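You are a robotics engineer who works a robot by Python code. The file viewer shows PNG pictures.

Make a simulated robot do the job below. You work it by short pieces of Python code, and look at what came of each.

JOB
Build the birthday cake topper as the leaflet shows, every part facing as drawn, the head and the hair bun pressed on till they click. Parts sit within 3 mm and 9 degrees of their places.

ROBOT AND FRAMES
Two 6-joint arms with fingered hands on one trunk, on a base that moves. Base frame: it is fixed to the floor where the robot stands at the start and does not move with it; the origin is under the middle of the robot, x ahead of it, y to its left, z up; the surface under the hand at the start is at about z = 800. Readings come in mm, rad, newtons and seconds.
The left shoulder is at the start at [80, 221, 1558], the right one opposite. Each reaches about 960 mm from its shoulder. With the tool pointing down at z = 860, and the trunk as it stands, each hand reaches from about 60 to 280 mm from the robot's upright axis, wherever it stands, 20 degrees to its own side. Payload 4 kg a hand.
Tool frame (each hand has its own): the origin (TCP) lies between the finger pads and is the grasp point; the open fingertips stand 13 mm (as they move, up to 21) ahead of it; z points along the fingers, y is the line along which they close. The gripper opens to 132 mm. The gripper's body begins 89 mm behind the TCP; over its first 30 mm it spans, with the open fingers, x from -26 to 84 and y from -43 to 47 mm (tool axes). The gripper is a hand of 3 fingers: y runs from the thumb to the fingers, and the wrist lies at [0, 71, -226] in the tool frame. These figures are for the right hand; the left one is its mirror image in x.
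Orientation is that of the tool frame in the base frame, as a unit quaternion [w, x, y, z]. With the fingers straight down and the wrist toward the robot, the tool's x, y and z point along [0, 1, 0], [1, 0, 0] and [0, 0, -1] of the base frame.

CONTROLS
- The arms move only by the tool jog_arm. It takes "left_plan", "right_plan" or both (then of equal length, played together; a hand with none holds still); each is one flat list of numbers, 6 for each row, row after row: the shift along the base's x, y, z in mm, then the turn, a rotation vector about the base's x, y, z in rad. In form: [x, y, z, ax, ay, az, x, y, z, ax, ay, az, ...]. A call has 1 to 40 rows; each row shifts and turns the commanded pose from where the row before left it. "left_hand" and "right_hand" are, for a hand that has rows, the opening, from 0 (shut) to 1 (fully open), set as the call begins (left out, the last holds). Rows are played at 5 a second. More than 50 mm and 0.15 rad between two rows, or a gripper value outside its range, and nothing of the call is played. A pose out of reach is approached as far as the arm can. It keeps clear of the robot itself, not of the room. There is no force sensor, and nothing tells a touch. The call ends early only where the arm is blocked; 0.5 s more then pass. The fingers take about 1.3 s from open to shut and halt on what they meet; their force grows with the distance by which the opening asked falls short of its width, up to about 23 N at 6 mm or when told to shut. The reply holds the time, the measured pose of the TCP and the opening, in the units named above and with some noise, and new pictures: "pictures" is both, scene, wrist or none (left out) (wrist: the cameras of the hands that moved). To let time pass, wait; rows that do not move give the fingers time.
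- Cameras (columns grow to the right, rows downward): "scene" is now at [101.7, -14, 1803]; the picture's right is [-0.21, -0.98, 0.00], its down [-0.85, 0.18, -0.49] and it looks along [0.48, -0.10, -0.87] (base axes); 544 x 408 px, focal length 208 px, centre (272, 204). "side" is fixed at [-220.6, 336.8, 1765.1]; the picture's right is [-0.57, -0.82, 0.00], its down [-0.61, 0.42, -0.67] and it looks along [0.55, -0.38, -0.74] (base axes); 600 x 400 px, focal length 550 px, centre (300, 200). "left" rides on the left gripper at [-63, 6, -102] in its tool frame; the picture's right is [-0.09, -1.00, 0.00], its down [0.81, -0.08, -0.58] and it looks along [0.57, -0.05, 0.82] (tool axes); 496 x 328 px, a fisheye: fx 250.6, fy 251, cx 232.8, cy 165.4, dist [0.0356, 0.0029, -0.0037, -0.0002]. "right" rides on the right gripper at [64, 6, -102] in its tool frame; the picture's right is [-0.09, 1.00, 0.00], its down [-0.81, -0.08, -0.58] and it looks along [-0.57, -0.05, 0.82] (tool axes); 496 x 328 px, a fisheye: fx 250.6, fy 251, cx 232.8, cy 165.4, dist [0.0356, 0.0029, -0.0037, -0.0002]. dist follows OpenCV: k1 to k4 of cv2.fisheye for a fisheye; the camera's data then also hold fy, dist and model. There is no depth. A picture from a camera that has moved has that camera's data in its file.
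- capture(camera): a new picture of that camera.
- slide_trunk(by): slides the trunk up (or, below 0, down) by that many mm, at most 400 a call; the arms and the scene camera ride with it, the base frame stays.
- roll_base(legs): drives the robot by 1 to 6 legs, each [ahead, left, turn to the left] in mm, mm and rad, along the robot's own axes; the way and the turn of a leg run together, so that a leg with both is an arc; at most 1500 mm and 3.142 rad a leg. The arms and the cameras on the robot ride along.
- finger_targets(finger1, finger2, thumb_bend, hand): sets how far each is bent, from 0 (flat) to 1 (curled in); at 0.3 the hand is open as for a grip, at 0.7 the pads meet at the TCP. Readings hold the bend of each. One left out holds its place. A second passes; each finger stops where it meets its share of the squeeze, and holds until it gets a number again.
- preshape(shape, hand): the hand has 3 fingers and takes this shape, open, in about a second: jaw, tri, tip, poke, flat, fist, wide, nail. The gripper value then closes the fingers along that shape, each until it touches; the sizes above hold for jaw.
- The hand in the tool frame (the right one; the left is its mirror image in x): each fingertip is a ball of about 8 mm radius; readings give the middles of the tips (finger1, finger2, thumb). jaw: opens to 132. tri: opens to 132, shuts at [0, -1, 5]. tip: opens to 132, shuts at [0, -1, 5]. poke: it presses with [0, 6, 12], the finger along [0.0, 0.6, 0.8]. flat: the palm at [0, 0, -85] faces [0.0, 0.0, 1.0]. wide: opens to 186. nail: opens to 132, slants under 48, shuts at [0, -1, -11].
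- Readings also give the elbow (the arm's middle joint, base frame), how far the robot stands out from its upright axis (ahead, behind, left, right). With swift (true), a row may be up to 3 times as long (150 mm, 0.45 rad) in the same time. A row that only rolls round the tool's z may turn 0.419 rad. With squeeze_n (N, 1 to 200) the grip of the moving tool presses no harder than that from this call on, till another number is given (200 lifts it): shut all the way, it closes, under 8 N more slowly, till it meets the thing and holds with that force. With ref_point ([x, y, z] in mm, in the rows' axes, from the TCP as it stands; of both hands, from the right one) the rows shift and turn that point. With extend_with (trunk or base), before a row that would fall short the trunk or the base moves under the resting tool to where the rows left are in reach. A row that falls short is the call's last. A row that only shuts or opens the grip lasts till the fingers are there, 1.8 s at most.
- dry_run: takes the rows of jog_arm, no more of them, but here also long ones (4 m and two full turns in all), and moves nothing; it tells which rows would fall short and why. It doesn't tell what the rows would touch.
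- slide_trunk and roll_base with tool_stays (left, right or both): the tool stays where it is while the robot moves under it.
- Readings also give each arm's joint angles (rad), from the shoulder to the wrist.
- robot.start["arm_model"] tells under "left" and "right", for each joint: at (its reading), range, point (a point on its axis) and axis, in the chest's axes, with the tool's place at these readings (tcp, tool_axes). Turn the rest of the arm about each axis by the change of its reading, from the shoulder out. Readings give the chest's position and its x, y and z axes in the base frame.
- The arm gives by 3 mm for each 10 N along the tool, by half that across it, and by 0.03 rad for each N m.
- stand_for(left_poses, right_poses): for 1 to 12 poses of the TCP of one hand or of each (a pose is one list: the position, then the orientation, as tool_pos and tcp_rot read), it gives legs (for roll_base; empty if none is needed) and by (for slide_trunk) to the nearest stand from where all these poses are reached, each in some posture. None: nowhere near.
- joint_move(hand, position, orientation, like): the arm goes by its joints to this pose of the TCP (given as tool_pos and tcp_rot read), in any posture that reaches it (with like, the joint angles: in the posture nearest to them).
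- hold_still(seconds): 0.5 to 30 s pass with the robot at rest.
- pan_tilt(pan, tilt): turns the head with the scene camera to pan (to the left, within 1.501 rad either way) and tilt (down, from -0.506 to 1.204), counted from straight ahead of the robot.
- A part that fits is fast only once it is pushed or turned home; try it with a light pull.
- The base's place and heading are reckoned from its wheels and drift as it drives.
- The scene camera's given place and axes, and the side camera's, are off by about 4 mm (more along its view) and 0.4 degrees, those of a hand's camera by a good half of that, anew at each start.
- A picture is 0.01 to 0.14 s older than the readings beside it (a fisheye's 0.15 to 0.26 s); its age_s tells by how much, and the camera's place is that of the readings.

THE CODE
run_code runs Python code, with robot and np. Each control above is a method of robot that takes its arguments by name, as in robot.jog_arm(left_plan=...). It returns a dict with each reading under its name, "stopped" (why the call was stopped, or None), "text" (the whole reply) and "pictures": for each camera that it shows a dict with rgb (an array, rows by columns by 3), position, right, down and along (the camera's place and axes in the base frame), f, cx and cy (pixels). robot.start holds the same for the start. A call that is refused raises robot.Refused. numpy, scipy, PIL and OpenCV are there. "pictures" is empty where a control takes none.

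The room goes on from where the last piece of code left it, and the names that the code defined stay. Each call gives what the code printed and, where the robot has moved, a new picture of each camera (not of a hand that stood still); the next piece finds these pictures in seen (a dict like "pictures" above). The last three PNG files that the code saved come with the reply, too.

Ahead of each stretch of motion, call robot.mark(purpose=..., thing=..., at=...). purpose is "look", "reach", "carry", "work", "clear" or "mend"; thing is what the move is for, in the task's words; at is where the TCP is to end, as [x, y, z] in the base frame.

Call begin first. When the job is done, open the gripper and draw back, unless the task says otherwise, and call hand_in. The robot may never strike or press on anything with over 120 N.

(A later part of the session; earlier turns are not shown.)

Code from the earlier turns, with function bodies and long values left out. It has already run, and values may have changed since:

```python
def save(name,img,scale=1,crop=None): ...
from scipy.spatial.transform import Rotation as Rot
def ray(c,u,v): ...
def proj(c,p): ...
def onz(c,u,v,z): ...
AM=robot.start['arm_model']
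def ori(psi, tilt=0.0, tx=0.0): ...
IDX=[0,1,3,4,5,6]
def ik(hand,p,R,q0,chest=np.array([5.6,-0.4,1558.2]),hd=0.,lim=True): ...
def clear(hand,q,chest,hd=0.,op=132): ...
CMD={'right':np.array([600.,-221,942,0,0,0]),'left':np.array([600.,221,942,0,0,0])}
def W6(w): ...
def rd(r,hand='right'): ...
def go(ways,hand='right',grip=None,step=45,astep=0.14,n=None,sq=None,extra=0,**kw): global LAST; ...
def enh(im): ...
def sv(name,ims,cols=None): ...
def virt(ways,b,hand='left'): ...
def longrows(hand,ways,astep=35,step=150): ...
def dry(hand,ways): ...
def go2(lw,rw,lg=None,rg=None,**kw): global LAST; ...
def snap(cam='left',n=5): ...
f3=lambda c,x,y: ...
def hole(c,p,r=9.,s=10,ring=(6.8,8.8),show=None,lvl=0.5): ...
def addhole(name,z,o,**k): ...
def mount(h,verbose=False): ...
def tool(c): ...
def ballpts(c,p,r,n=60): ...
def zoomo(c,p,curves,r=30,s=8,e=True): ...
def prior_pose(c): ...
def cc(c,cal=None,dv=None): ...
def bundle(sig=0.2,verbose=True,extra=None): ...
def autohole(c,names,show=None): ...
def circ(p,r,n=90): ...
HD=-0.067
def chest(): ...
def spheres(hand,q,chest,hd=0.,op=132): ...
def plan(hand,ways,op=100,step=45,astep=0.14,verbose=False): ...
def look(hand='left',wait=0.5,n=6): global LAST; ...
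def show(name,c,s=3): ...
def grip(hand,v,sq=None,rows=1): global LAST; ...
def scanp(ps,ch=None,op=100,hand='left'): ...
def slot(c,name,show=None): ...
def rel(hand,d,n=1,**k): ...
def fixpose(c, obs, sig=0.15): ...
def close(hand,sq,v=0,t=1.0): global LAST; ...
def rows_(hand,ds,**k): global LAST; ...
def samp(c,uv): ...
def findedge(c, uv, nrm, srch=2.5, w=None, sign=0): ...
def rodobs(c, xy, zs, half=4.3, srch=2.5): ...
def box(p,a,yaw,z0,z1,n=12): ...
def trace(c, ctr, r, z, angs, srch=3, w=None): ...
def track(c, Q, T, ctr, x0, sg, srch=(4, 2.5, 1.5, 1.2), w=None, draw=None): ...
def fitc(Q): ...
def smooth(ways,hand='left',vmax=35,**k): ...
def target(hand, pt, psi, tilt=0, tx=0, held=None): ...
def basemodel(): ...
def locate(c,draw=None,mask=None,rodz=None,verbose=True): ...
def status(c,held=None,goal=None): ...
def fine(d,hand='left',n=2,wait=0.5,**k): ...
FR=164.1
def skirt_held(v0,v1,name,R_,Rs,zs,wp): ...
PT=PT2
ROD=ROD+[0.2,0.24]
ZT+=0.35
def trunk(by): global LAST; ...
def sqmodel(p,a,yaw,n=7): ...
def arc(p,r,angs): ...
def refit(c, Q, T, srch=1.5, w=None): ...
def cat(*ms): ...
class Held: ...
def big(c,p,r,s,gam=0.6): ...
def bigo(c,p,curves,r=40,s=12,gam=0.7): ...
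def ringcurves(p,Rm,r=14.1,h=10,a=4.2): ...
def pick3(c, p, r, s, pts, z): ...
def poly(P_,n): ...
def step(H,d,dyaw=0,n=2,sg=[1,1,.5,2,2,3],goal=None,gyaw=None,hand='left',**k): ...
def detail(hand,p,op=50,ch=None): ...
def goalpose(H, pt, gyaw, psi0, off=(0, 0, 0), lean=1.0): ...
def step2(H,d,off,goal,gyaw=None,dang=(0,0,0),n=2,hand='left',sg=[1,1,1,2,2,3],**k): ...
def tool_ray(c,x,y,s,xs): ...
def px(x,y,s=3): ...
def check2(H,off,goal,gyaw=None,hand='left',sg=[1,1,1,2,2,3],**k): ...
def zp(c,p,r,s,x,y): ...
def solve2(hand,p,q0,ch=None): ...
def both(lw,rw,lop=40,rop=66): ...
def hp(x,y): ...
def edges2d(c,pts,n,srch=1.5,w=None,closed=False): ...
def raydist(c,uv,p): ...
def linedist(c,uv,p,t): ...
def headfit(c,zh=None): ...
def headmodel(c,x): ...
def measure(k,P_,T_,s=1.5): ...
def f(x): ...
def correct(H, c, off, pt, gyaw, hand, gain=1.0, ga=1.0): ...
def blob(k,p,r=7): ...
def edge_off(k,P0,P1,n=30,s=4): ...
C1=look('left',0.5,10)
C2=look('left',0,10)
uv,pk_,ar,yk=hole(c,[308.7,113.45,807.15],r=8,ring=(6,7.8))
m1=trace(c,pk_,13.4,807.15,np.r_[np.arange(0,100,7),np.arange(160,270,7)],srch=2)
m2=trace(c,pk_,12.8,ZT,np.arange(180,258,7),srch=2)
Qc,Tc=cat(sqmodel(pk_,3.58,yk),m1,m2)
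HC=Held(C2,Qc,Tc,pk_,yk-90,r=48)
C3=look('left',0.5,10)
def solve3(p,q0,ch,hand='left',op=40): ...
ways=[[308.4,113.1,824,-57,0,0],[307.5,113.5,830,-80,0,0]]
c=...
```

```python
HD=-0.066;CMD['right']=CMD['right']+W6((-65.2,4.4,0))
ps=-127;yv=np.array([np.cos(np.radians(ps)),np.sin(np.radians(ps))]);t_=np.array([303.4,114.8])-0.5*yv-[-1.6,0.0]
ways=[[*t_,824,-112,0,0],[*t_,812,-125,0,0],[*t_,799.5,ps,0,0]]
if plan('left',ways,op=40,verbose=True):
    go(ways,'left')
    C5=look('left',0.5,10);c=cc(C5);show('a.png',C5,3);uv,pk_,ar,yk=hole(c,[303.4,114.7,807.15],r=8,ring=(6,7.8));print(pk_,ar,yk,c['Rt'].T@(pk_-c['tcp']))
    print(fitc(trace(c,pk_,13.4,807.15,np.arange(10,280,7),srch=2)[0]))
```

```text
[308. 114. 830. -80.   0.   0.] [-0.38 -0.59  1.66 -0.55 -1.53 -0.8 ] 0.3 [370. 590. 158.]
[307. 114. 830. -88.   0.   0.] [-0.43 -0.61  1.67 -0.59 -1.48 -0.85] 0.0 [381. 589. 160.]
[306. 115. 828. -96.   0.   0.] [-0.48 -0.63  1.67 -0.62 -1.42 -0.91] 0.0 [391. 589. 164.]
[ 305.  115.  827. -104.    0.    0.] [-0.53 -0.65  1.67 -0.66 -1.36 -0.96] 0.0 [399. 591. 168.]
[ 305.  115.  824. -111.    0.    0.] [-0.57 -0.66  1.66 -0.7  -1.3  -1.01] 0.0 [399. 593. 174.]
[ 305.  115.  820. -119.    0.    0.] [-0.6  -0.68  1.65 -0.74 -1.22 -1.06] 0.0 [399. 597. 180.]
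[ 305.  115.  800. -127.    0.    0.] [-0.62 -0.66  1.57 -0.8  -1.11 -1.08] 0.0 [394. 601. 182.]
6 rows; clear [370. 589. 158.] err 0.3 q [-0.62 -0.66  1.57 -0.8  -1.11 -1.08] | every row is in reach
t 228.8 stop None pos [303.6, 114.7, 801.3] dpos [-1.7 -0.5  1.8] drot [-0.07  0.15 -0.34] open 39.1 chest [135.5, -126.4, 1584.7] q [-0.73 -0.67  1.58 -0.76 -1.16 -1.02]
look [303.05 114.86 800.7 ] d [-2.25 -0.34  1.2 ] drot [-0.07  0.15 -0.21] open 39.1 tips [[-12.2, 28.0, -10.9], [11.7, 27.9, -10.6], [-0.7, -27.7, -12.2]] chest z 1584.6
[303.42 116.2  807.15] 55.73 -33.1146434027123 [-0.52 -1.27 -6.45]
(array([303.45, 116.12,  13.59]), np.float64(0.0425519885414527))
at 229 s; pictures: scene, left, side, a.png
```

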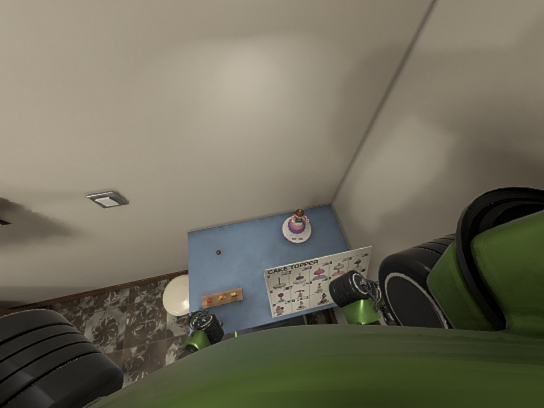

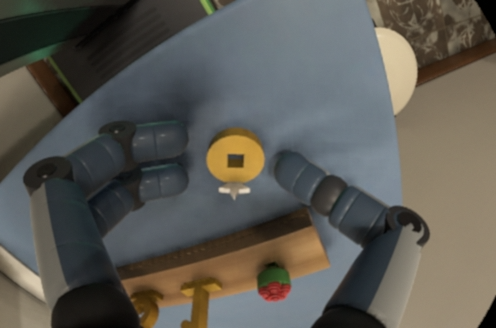

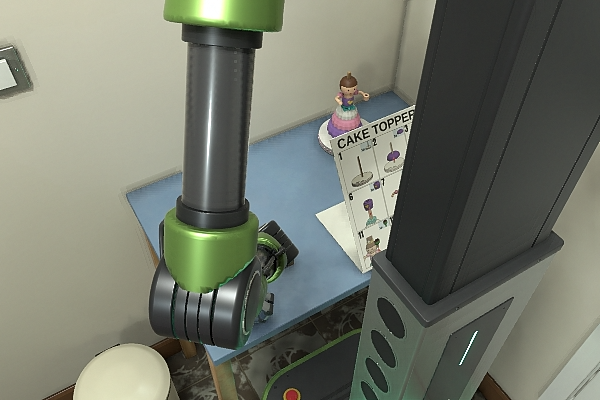

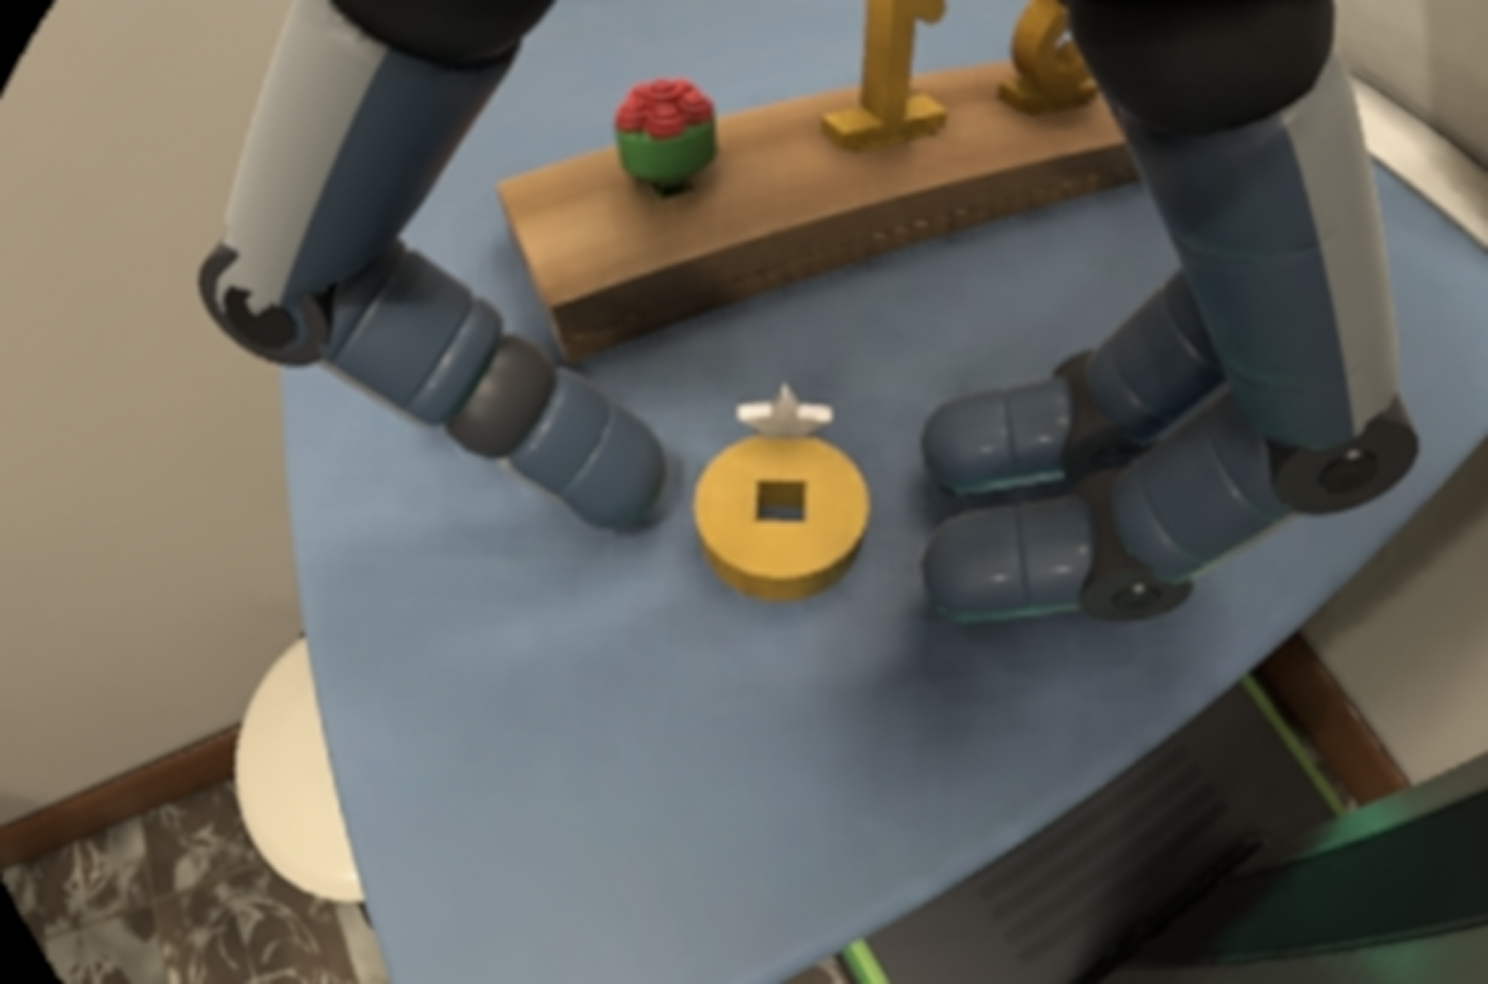

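```python
rows_('left',[(0.5,0.7,-2),(0,0,-1.0)])
close('left',9,t=0.6)
C6=look('left',0,10);c=cc(C6);show('a.png',C6,3);uv,pk_,ar,yk=hole(c,[303.4,116,807.15],r=8,ring=(6,7.8));print(pk_,ar,yk,c['Rt'].T@(pk_-c['tcp']))
print(fitc(trace(c,pk_,13.4,807.15,np.r_[np.arange(80,180,7),np.arange(-10,20,7),np.arange(280,310,7)],srch=2)[0]))
```

```text
t 230.1 stop None pos [303.6, 114.3, 798.5] dpos [-2.2 -1.6  2. ] drot [-0.11  0.04 -0.2 ] open 39.2 chest [135.4, -126.4, 1584.7] q [-0.71 -0.66  1.57 -0.77 -1.15 -1.02]
t 231.7 stop None pos [304.0, 114.2, 798.3] dpos [-1.8 -1.7  1.8] drot [-0.07  0.14 -0.2 ] open 19.9 chest [135.6, -126.2, 1584.6] q [-0.7  -0.66  1.57 -0.77 -1.14 -1.03]
[[-12.2, 18.2, -11.3], [12.1, 16.0, -11.7], [-0.1, -18.5, -13.4]] [0.7, 0.71, 0.48]
   232.3 19.2 [[-12.2, 18.2, -11.3], [12.1, 16.0, -11.7], [-0.6, -19.1, -12.1]] [303.9, 114.2, 798.3]
   232.8 19.5 [[-12.2, 18.2, -11.3], [12.1, 16.0, -11.7], [-0.6, -19.1, -12.1]] [303.8, 114.2, 798.3]
look [304.95 114.52 797.95] d [-0.85 -1.38  1.45] drot [-0.07  0.15 -0.2 ] open 19.5 tips [[-12.2, 18.2, -11.3], [12.1, 16.0, -11.7], [-0.6, -19.1, -12.1]] chest z 1584.7
[302.64 114.97 807.15] 56.29 -34.553220535554885 [-2.13  1.06 -9.19]
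(array([302.79, 115.02,  13.49]), np.float64(0.03448640723317631))
at 233 s; pictures: scene, left, side, a.png
```

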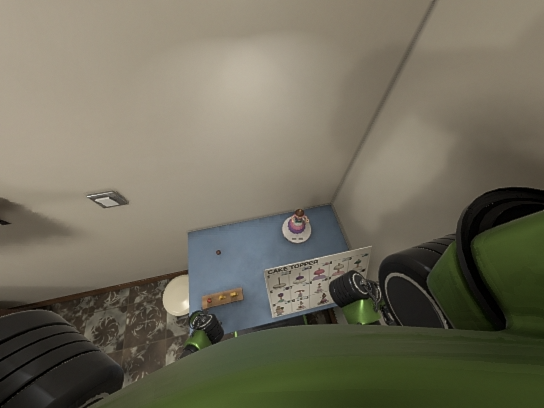

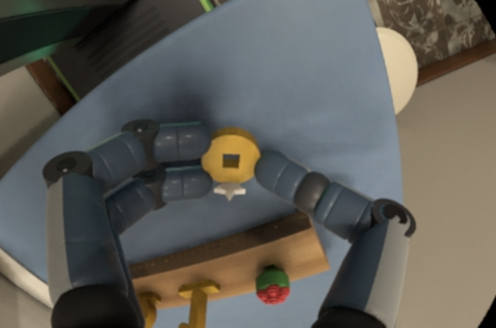

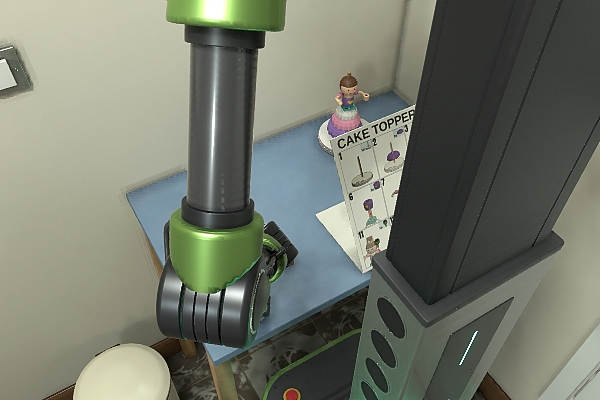

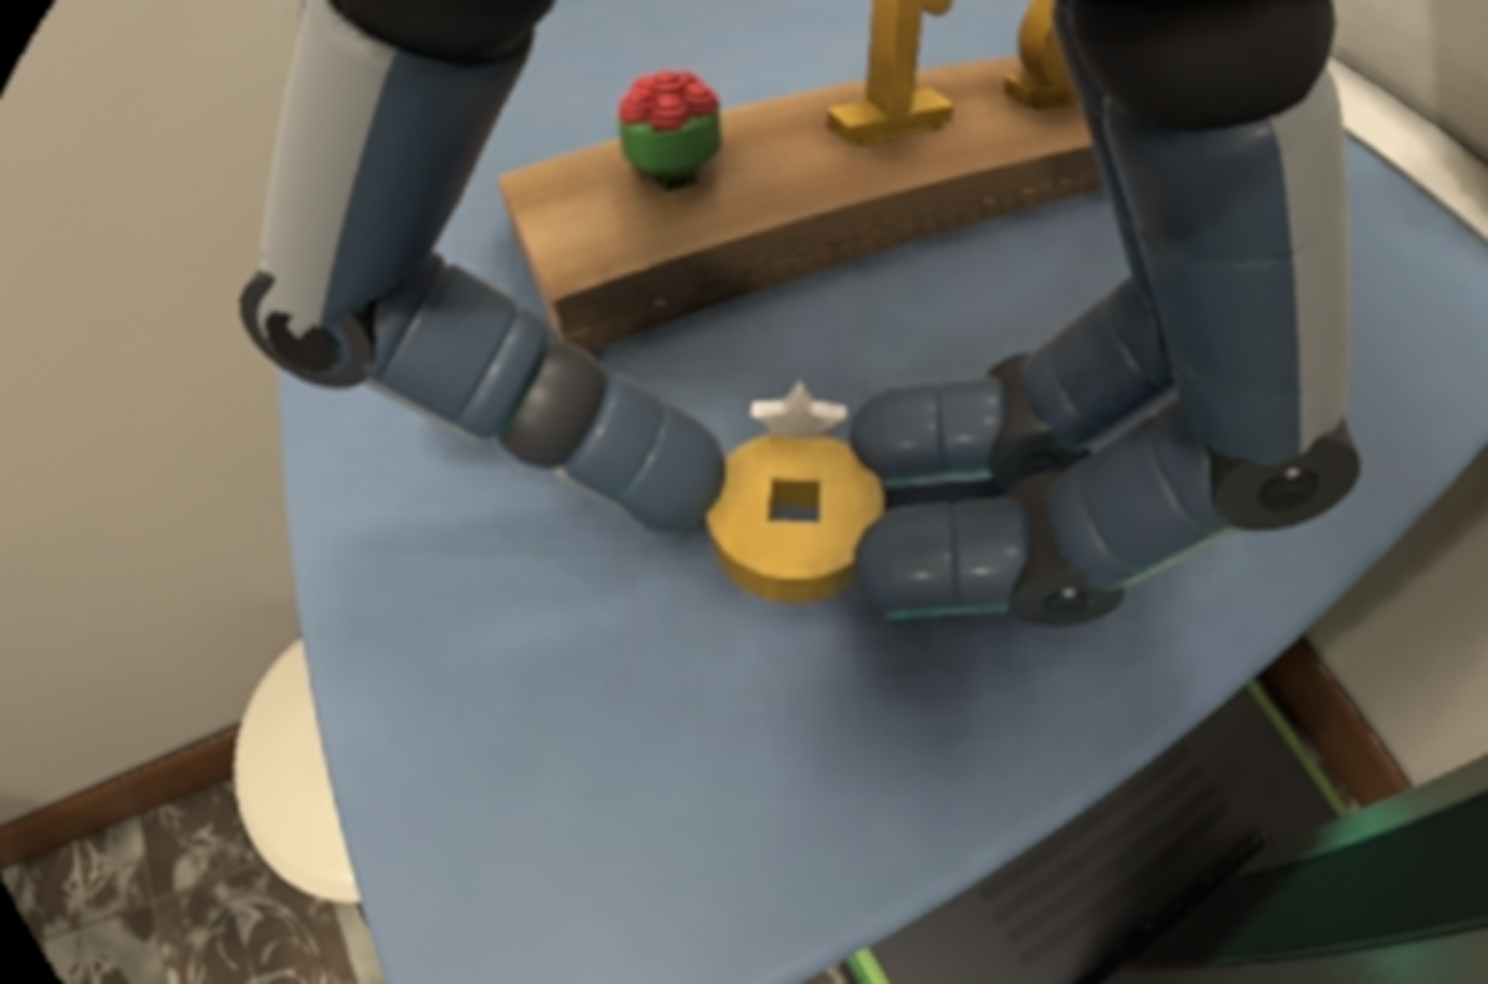

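```python
c=cc(C6);m1=trace(c,pk_,13.5,807.15,np.r_[np.arange(85,185,7),np.arange(-10,15,7),np.arange(290,315,7),np.arange(224,246,7)],srch=1.8);print(fitc(m1[0]))
m2=trace(c,pk_,13,ZT,np.arange(100,180,7),srch=2);print(np.hypot(*(m2[0][:,:2]-pk_[:2]).T))
st=np.array([np.cos(np.radians(yk)),np.sin(np.radians(yk)),0])
def onpl(c,x,y,p,n):
    d=ray(c,*px(x,y));return c['position']+d*((p-c['position'])@n)/(d@n)
m3=cat(*[refit(c,*poly(np.array([onpl(c,*a,pk_+15*st,st) for a in seg]),4)) for seg in ([(755,401),(783,399)],[(815,399),(843,400)],[(790,394),(797,384)],[(802,384),(809,394)])])
print(m3[0][:,2].round(1))
Qc,Tc=cat(sqmodel(pk_,3.72,yk),m1,m2,m3)
HC=Held(C6,Qc,Tc,pk_,yk,r=48)
robot.mark(purpose='carry',thing='crown',at=[614,-393,981])
rows_('left',[(0,0,1)]*7+[(0,0,2),(0,0,3)])
C7=look('left',0.5,10);HC.see(C7);print(HC.R[:,2],Rot.from_matrix(HC.R).as_euler('xyz',degrees=True));show('b.png',C7,2)
```

```text
(array([302.77, 114.94,  13.53]), np.float64(0.03311411764577343))
[13.28 13.23 13.21 13.16 13.18 13.17 13.29 13.25 13.11 13.09 13.05 13.09]
[812.4 812.6 812.9 813.1 813.4 813.4 814.3 815.1 815.9 816.7 816.7 816.  815.3 814.5]
track [-0.03  0.05  0.11  0.19  0.08  0.06] sd [0.14 0.1  0.27 0.66 0.63 0.48] n 77 / 80 mad px 0.056
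t 235.0 stop None pos [302.7, 115.9, 810.7] dpos [-3.1  0.   2.2] drot [-0.11  0.04 -0.2 ] open 19.5 chest [135.5, -126.2, 1584.6] q [-0.7  -0.69  1.62 -0.76 -1.16 -1.05]
look [303.17 116.44 810.77] d [-2.63  0.54  2.27] drot [-0.15  0.16 -0.12] open 19.5 tips [[-12.2, 18.2, -11.3], [12.1, 16.0, -11.7], [0.5, -19.0, -13.4]] chest z 1584.6
track [-0.34  0.19  0.33  1.51  0.08  0.03] sd [0.19 0.12 0.34 0.73 0.69 0.45] n 76 / 80 mad px 0.123
in hand [-2.46  1.13 -9.41]
[ 0.01  0.02 -1.  ] [-178.77   -0.66   -2.63]
at 236 s; pictures: scene, left, side, a.png, b.png
```

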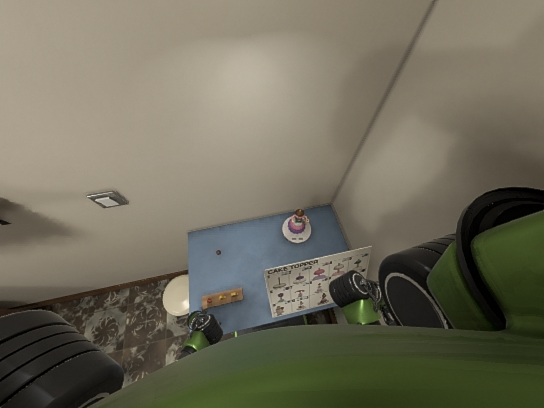

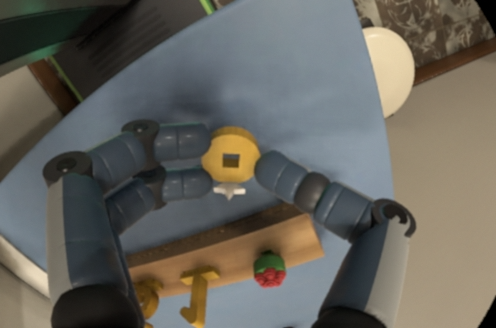

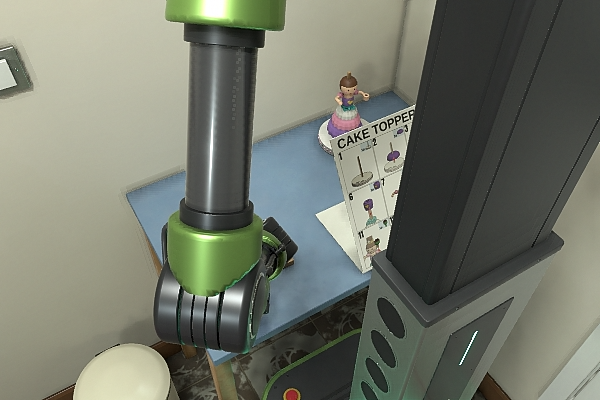

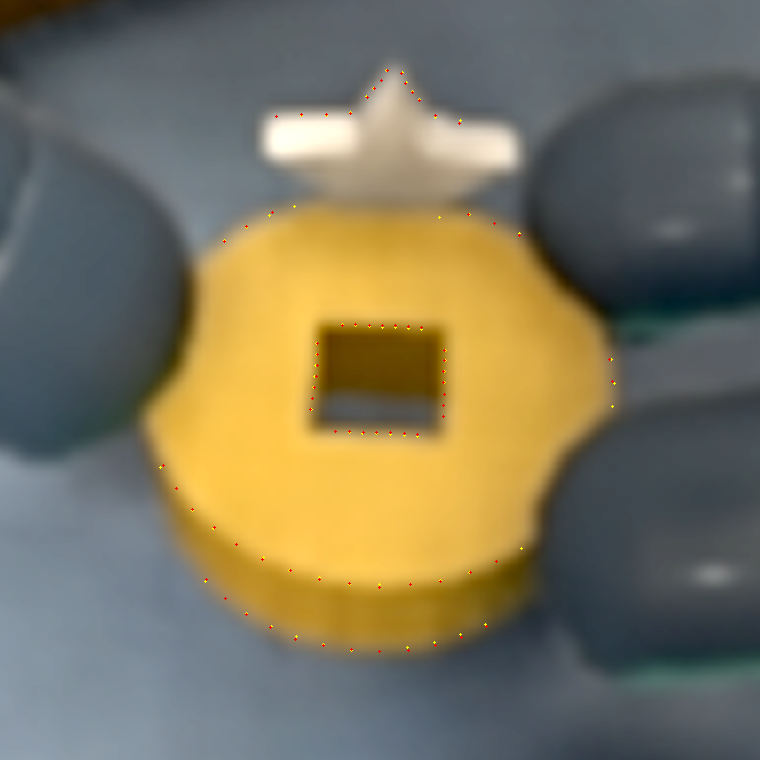

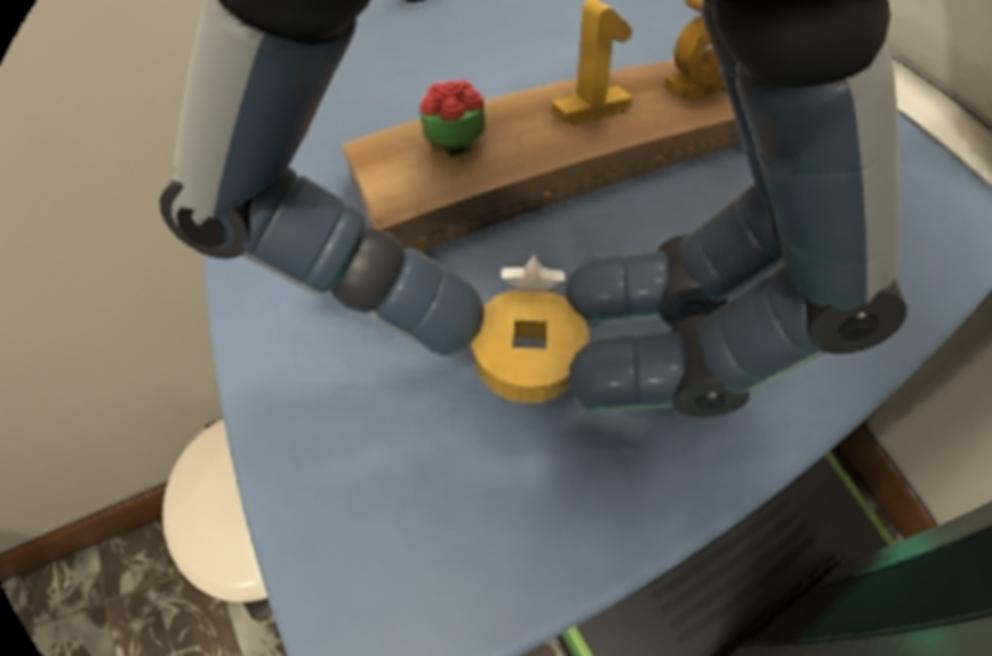

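```python
PEGZ=998.3
G=goalpose(HC,[ROD[0]+1.2,ROD[1]-0.5,PEGZ+6],FR,71,(0,0,-8),lean=0.7);G[:3]-=[-1.5,0,2.5];print(G)
ways=[[318,112,860,-122,0,0],[390,85,905,-92,0,-2],[480,10,920,-50,0,-14],[545,-100,935,-10,0,-19],[575,-230,975,32,0,-11],[600,-340,1022,62,0,-2],[612,-385,1024,70,0,0],G+W6((0,0,12)),G]
ok=plan('left',ways,op=20,verbose=True)
```

```text
[ 612.96 -393.21 1000.4    71.49   -0.5    -0.84]
[ 306.  116.  808. -127.    0.    0.] [-0.61 -0.67  1.61 -0.79 -1.12 -1.11] 0.0 [393. 602. 185.]
[ 315.  113.  853. -123.    0.    0.] [-0.55 -0.72  1.78 -0.75 -1.21 -1.21] 0.0 [387. 597. 187.]
[ 329.  109.  873. -118.    0.   -0.] [-0.48 -0.7   1.85 -0.73 -1.29 -1.24] 0.0 [375. 591. 178.]
[ 347.  103.  887. -110.    0.   -0.] [-0.42 -0.66  1.88 -0.7  -1.39 -1.25] 0.0 [357. 585. 164.]
[ 367.   95.  897. -102.    0.   -1.] [-0.37 -0.6   1.89 -0.66 -1.5  -1.23] 0.0 [336. 579. 152.]
[386.  87. 904. -94.   0.  -2.] [-0.33 -0.53  1.88 -0.62 -1.6  -1.18] 0.0 [308. 574. 144.]
[402.  78. 908. -87.   0.  -3.] [-0.31 -0.47  1.87 -0.58 -1.68 -1.12] 0.0 [283. 570. 142.]
[419.  67. 911. -79.   0.  -5.] [-0.28 -0.42  1.85 -0.53 -1.75 -1.05] 0.0 [260. 570. 144.]
[435.  55. 913. -72.   0.  -7.] [-0.26 -0.37  1.83 -0.46 -1.8  -0.96] 0.0 [241. 569. 149.]
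[450.  41. 915. -65.   0. -10.] [-0.24 -0.34  1.81 -0.39 -1.84 -0.86] 0.0 [225. 568. 153.]
[465.  27. 917. -58.   0. -12.] [-0.25 -0.3   1.8  -0.32 -1.87 -0.73] 0.0 [211. 564. 141.]
[479.  11. 920. -50.   0. -14.] [-0.26 -0.27  1.78 -0.25 -1.9  -0.59] 0.0 [199. 557. 123.]
[493.  -6. 922. -43.   0. -15.] [-0.29 -0.23  1.75 -0.17 -1.93 -0.42] 0.0 [187. 544. 105.]
[507. -26. 925. -36.   0. -16.] [-0.32 -0.19  1.73 -0.1  -1.94 -0.25] 0.0 [172. 520.  88.]
[520. -47. 927. -28.   0. -18.] [-0.37 -0.15  1.7  -0.02 -1.94 -0.06] 0.0 [157. 493.  75.]
[532. -69. 930. -21.   0. -18.] [-0.41 -0.11  1.66  0.05 -1.93  0.13] 0.0 [144. 466.  72.]
[542. -91. 933. -13.   0. -19.] [-0.46 -0.06  1.62  0.11 -1.92  0.31] 0.0 [133. 439.  78.]
[ 549. -113.  938.   -6.    0.  -19.] [-0.5  -0.01  1.59  0.17 -1.91  0.49] 0.0 [125. 413.  83.]
[ 555. -134.  943.    2.    0.  -18.] [-0.53  0.04  1.54  0.24 -1.89  0.67] 0.0 [117. 388.  82.]
[ 560. -157.  950.    9.    0.  -17.] [-0.56  0.1   1.49  0.3  -1.88  0.84] 0.0 [108. 365.  87.]
[ 565. -180.  957.   17.    0.  -15.] [-0.59  0.16  1.44  0.37 -1.85  1.  ] 0.0 [101. 342.  98.]
[ 569. -203.  965.   24.    0.  -13.] [-0.6   0.21  1.39  0.43 -1.82  1.15] 0.0 [ 90. 322. 110.]
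[ 574. -227.  974.   31.    0.  -11.] [-0.62  0.27  1.34  0.48 -1.77  1.29] 0.0 [ 78. 302. 120.]
[ 580. -251.  985.   38.    0.   -9.] [-0.63  0.32  1.29  0.53 -1.71  1.42] 0.0 [ 67. 284. 125.]
[ 585. -276.  999.   46.    0.   -7.] [-0.64  0.37  1.26  0.58 -1.66  1.55] 0.0 [ 58. 268. 128.]
[ 591. -302. 1012.   53.    0.   -5.] [-0.66  0.41  1.23  0.62 -1.59  1.67] 0.0 [ 49. 246. 131.]
[ 598. -331. 1021.   60.    0.   -3.] [-0.67  0.46  1.16  0.64 -1.49  1.78] 0.0 [ 40. 214. 134.]
[ 609. -371. 1024.   68.    0.   -0.] [-0.7   0.55  1.03  0.66 -1.34  1.87] 0.0 [ 22. 173. 143.]
[ 613. -393. 1000.   71.   -1.   -1.] [-0.73  0.63  0.82  0.66 -1.19  1.88] 0.1 [ 15. 150. 153.]
28 rows; clear [ 15. 150.  72.] err 0.1 q [-0.73  0.63  0.82  0.66 -1.19  1.88] | every row is in reach
at 236 s; pictures: scene, side
```

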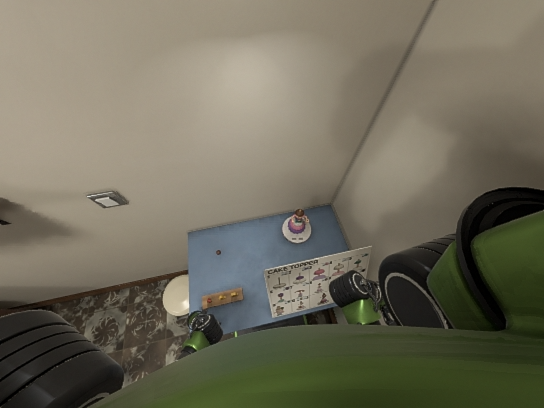

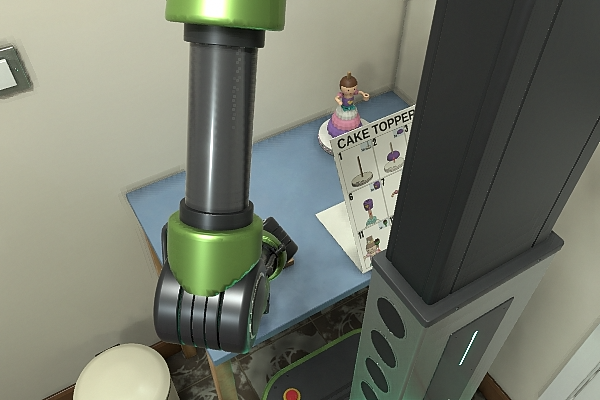

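```python
go(ways,'left');C8=look('left',0.5,10);dr=[];c=locate(C8,dr);HC.see(C8,None,sg=[1,1,.5,2,2,3]);HC.world(c,[*ROD,PEGZ]);pbot=c['tcp']+c['Rt']@(HC.p+HC.R@[0,0,-8]);print('bottom-goal',pbot-[*ROD,PEGZ]);sv('a.png',[dr[0],HC.im]);show('b.png',C8,2)
```

```text
t 242.6 stop None pos [612.1, -393.9, 1001.6] dpos [-0.86 -0.69  1.2 ] drot [ 0.25  0.06 -0.6 ] open 0.0 chest [137.7, -128.2, 1584.5] q [-0.73  0.61  0.88  0.65 -1.22  1.9 ]
look [ 612.87 -393.86 1001.62] d [-0.09 -0.65  1.22] drot [ 0.27  0.06 -0.59] open 0.0 tips [[-11.5, 4.2, -11.7], [12.2, 2.3, -12.2], [-0.2, -3.6, -14.2]] chest z 1584.5
locate [-2.57  0.58  0.31  0.01  0.02 -0.  ] sd [0.38 0.36 0.3 ] n 84 mad 0.098 tcp [ 610.27 -393.27 1001.95]
track [-1.06  1.47  0.3  -1.51  0.06  1.62] sd [0.26 0.17 0.46 2.31 1.62 1.28] n 34 / 80 mad px 0.373
in hand [-3.81  0.55 -9.37]
WORLD [ 614.1  -394.19 1011.28] minus goal [ 1.1  -1.56 12.98] yaw err 1.04 axis lean deg [ 0.97 -2.73]
bottom-goal [ 0.96 -1.18  4.99]
at 243 s; pictures: scene, left, side, a.png, b.png
```

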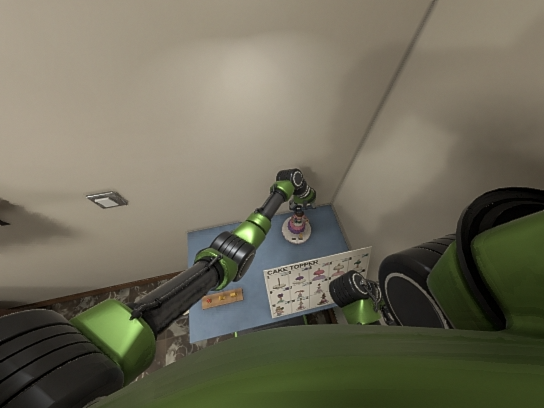

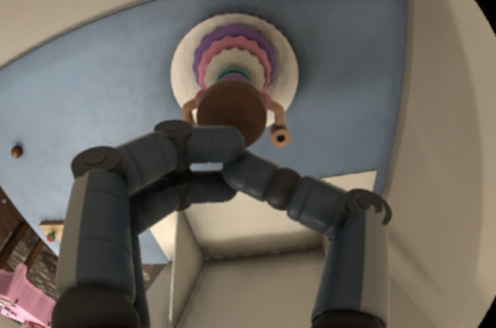

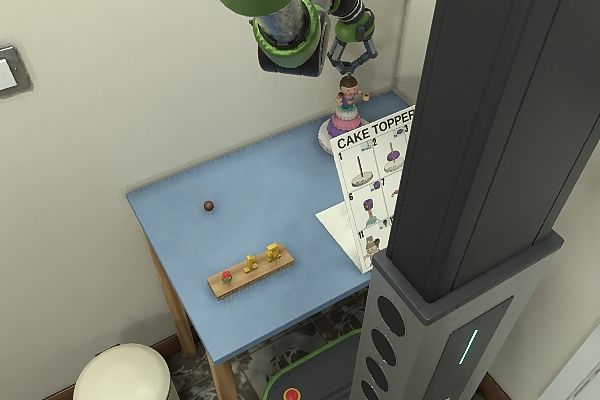

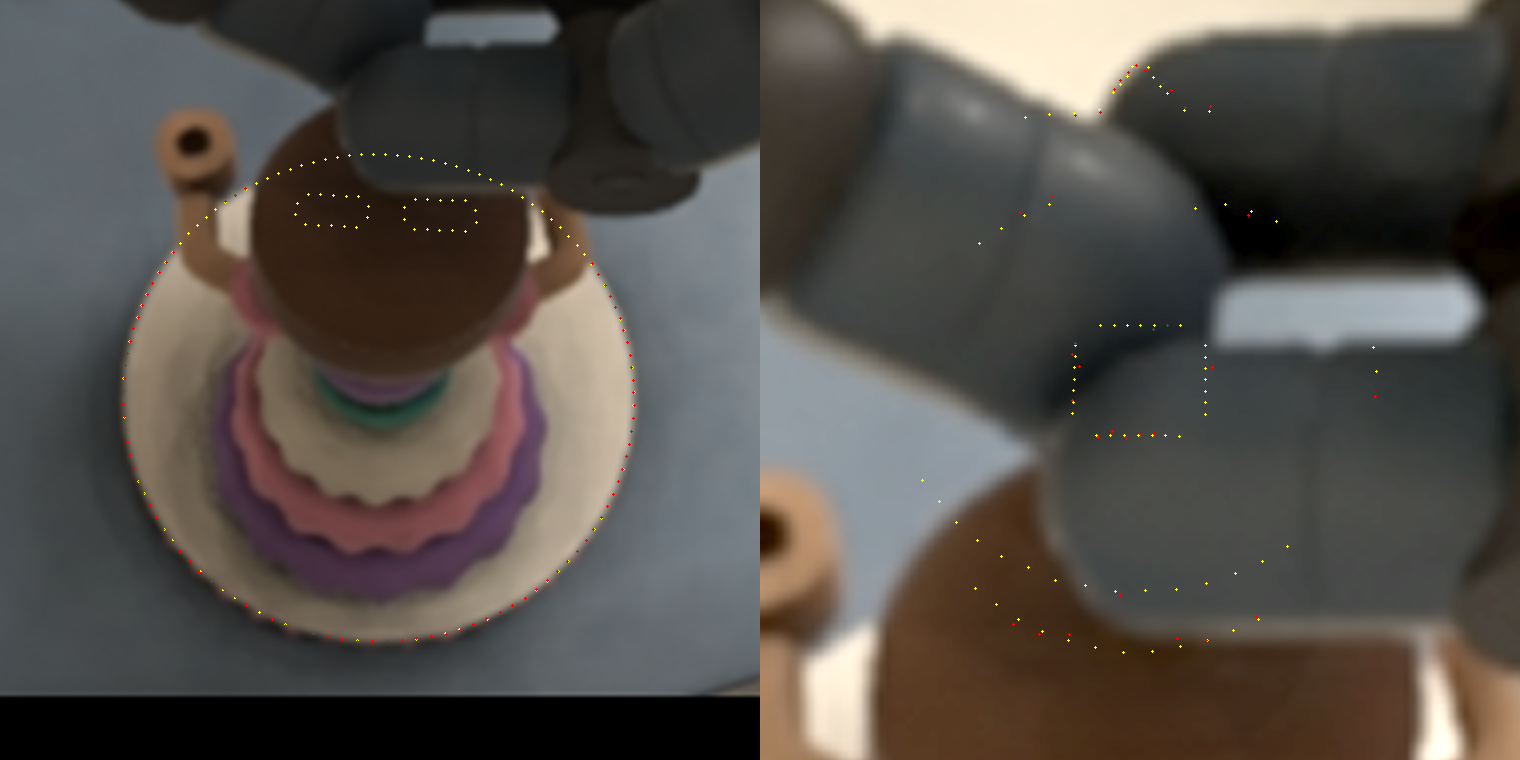

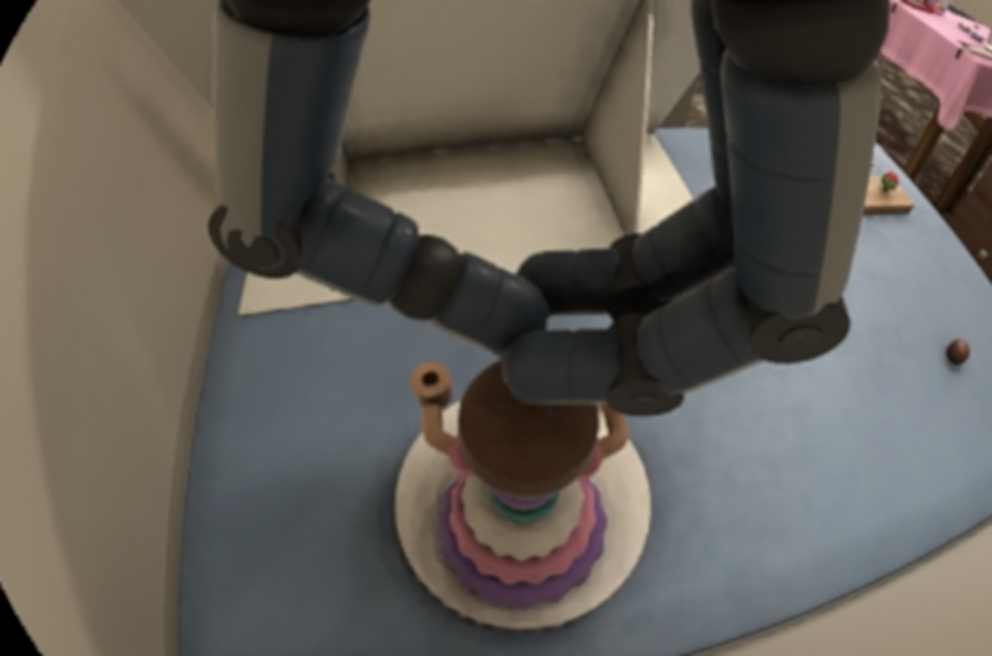

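```python
d_=snap('side',10);s_=snap('scene',10)
save('a.png',enh(d_['rgb']),2.6);save('b.png',enh(s_['rgb'][180:360,140:400]),6);save('c.png',enh(C8['rgb'][::-1,::-1]),3)
```

```text
at 243 s; pictures: a.png, b.png, c.png
```

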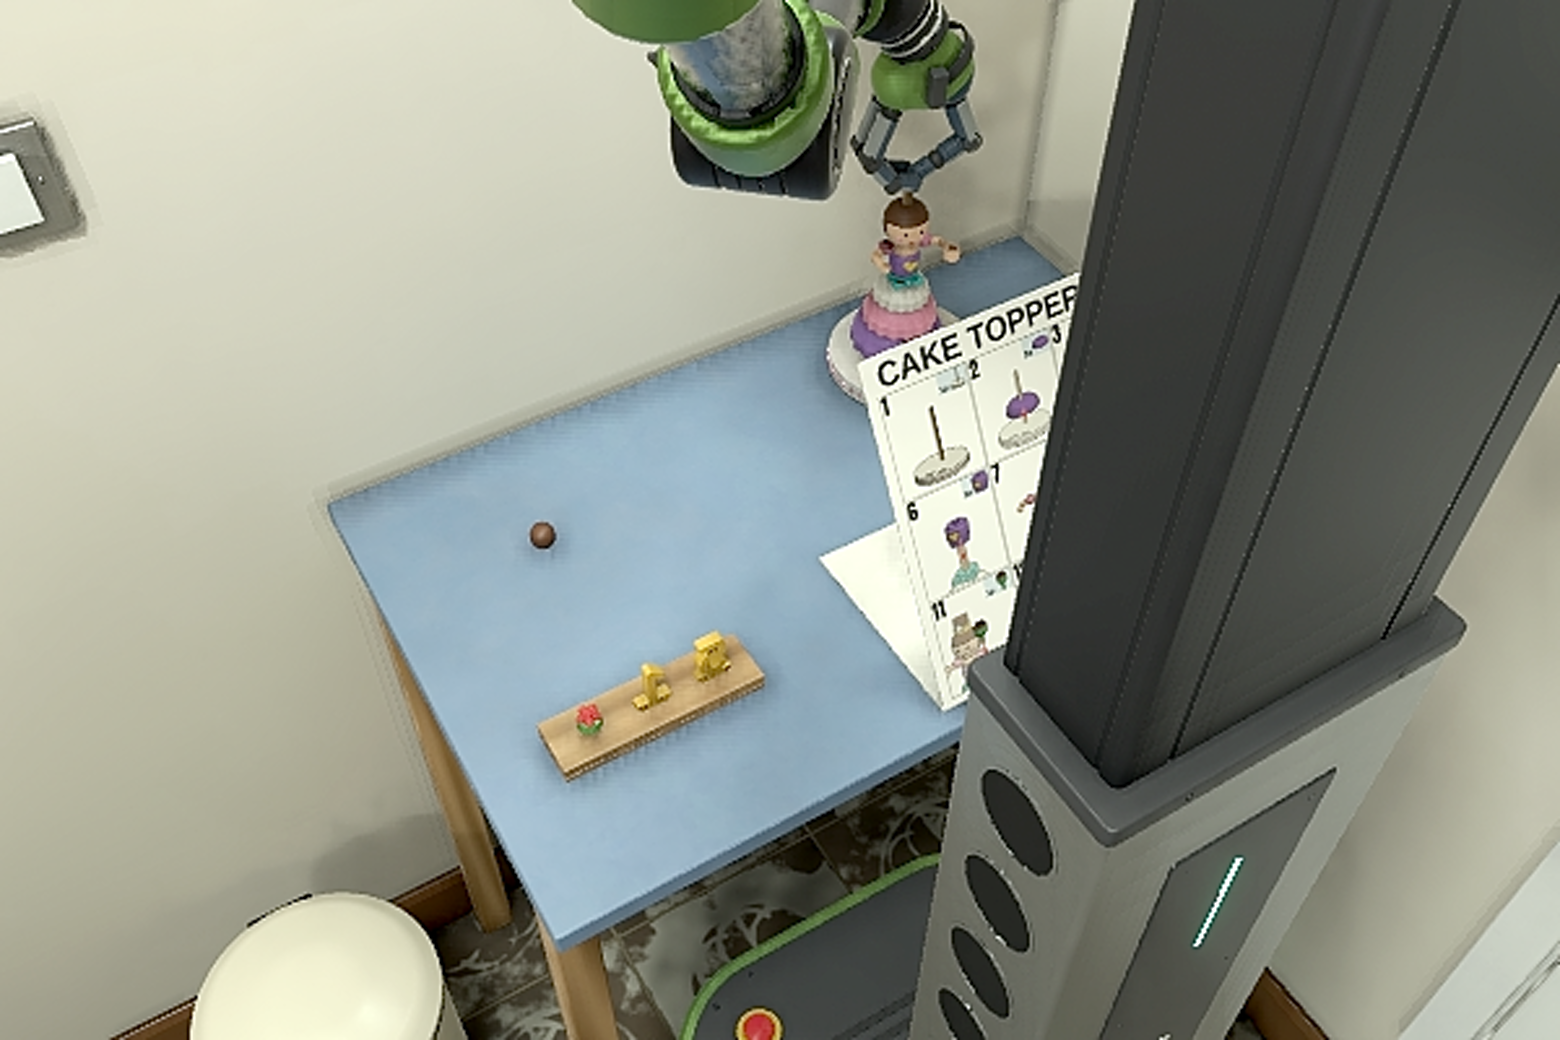

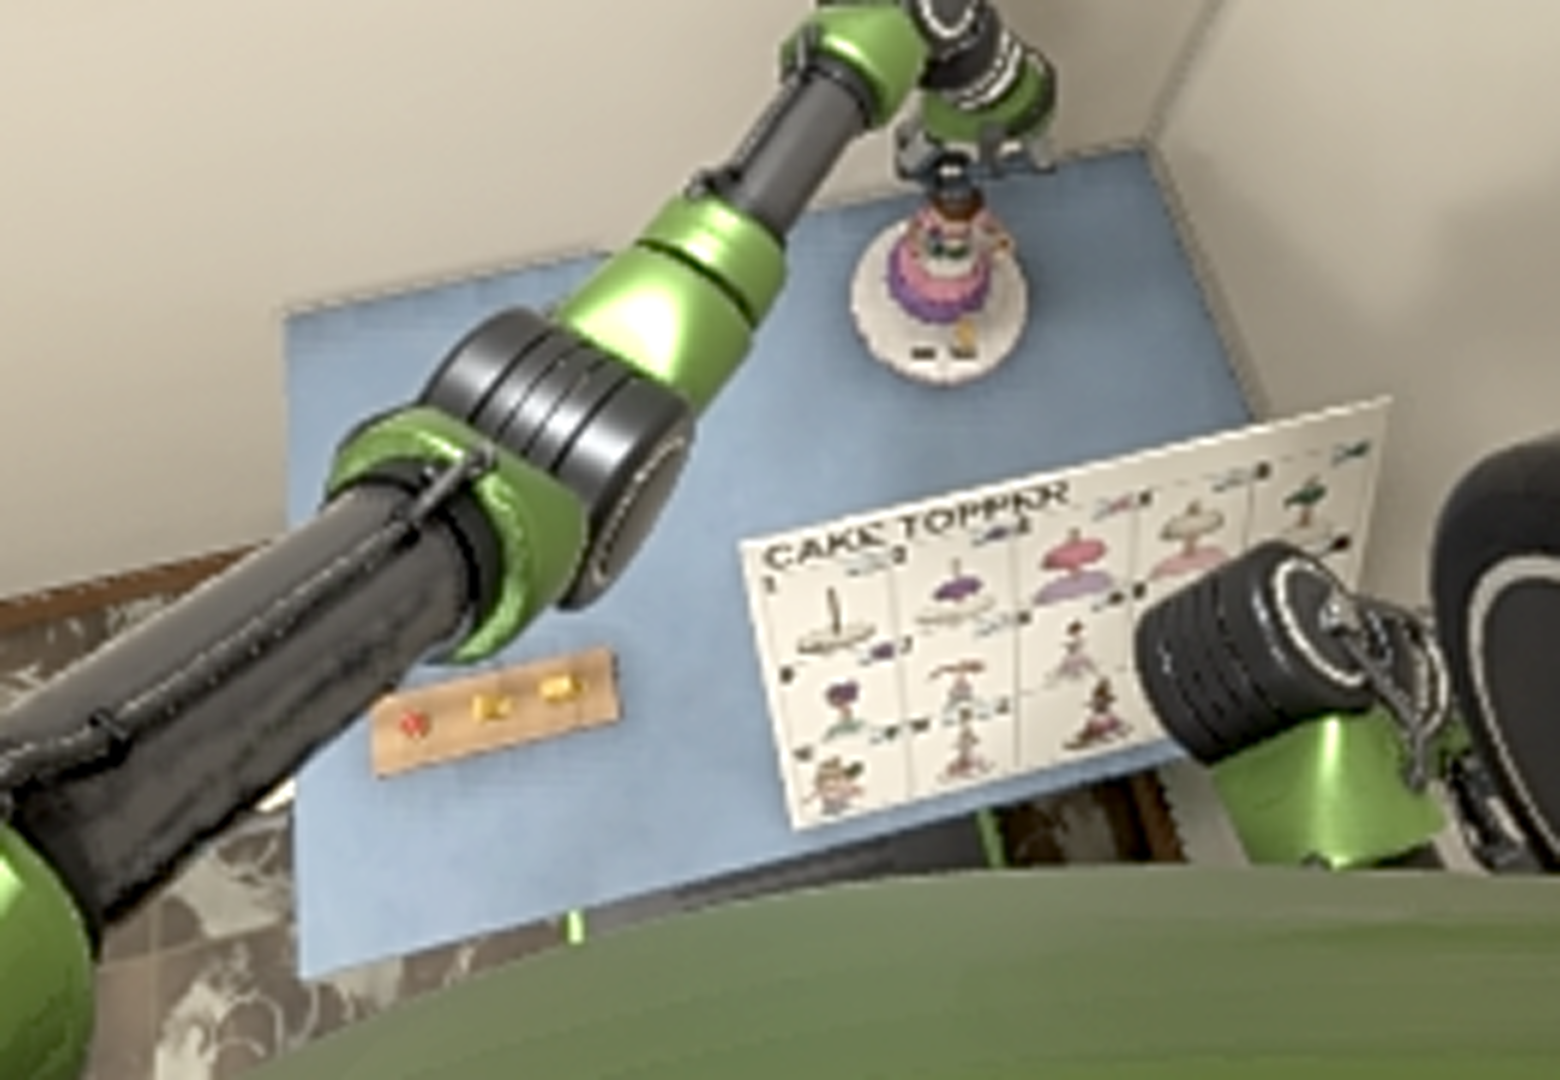

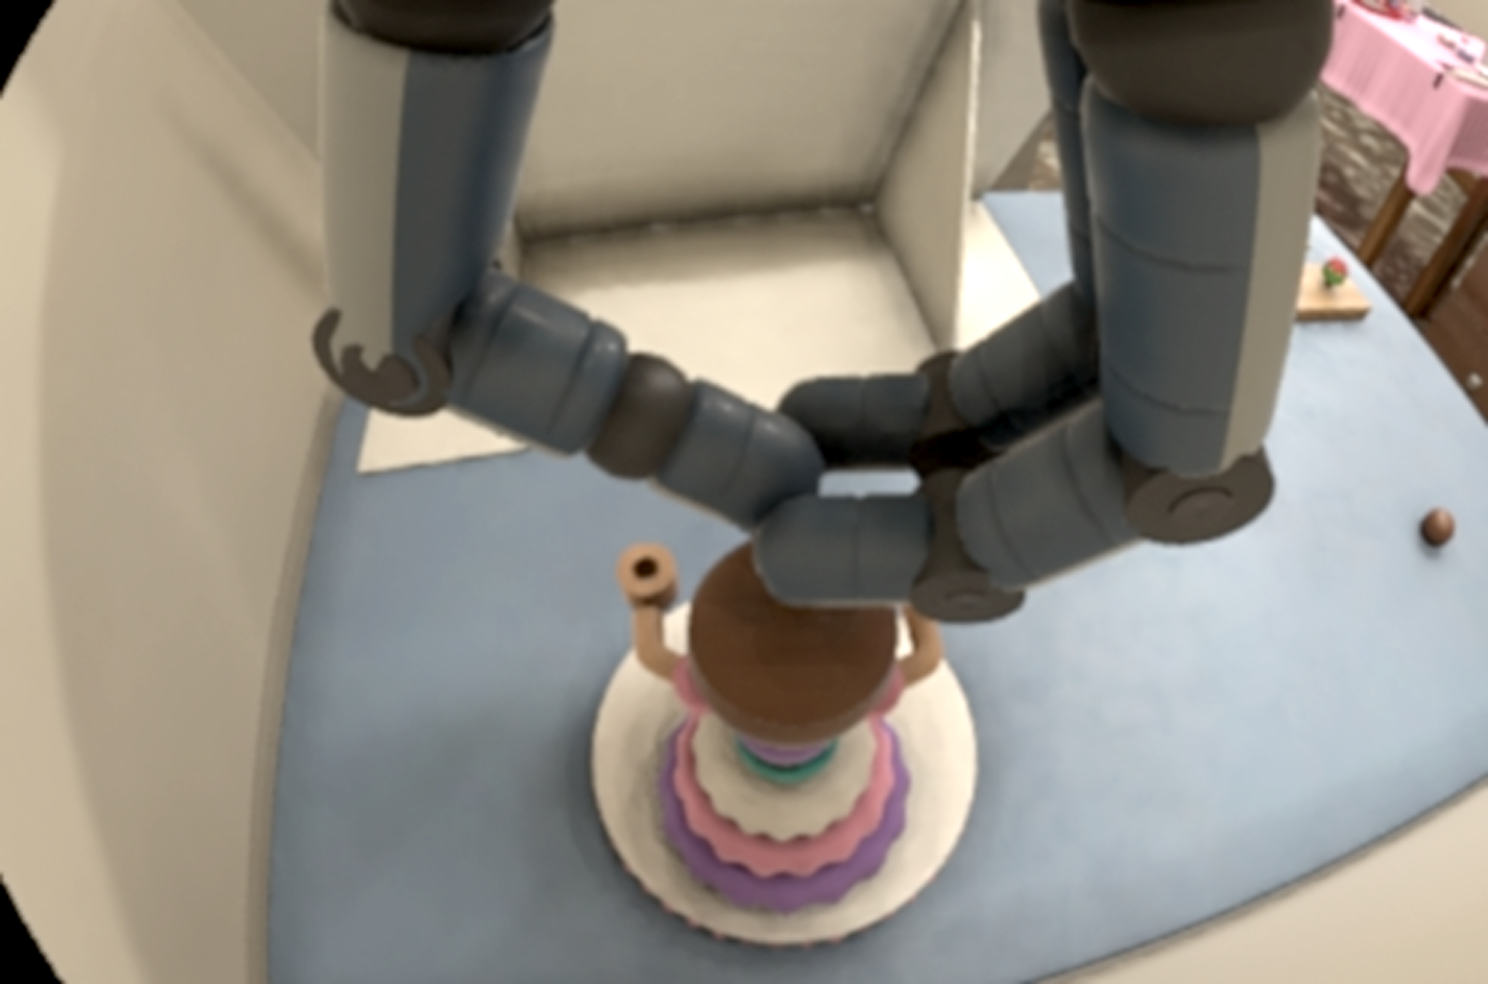

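```python
s_=snap('scene',30);p=np.array([550,-385,825.]);sv('a.png',[big(s_,p,20,22,gam=1.2)])
u,v=140+965/6,180+335/6;print(onz(s_,u,v,823),proj(s_,np.array([PT['slot1'],PT['slot2']])),(140+923/6,180+352/6),(140+963/6,180+352/6))
```

```text
[ 557.18 -394.68  823.  ] [[294.29 239.65]
 [300.96 239.6 ]] (293.83333333333337, 238.66666666666666) (300.5, 238.66666666666666)
at 243 s; pictures: a.png
```

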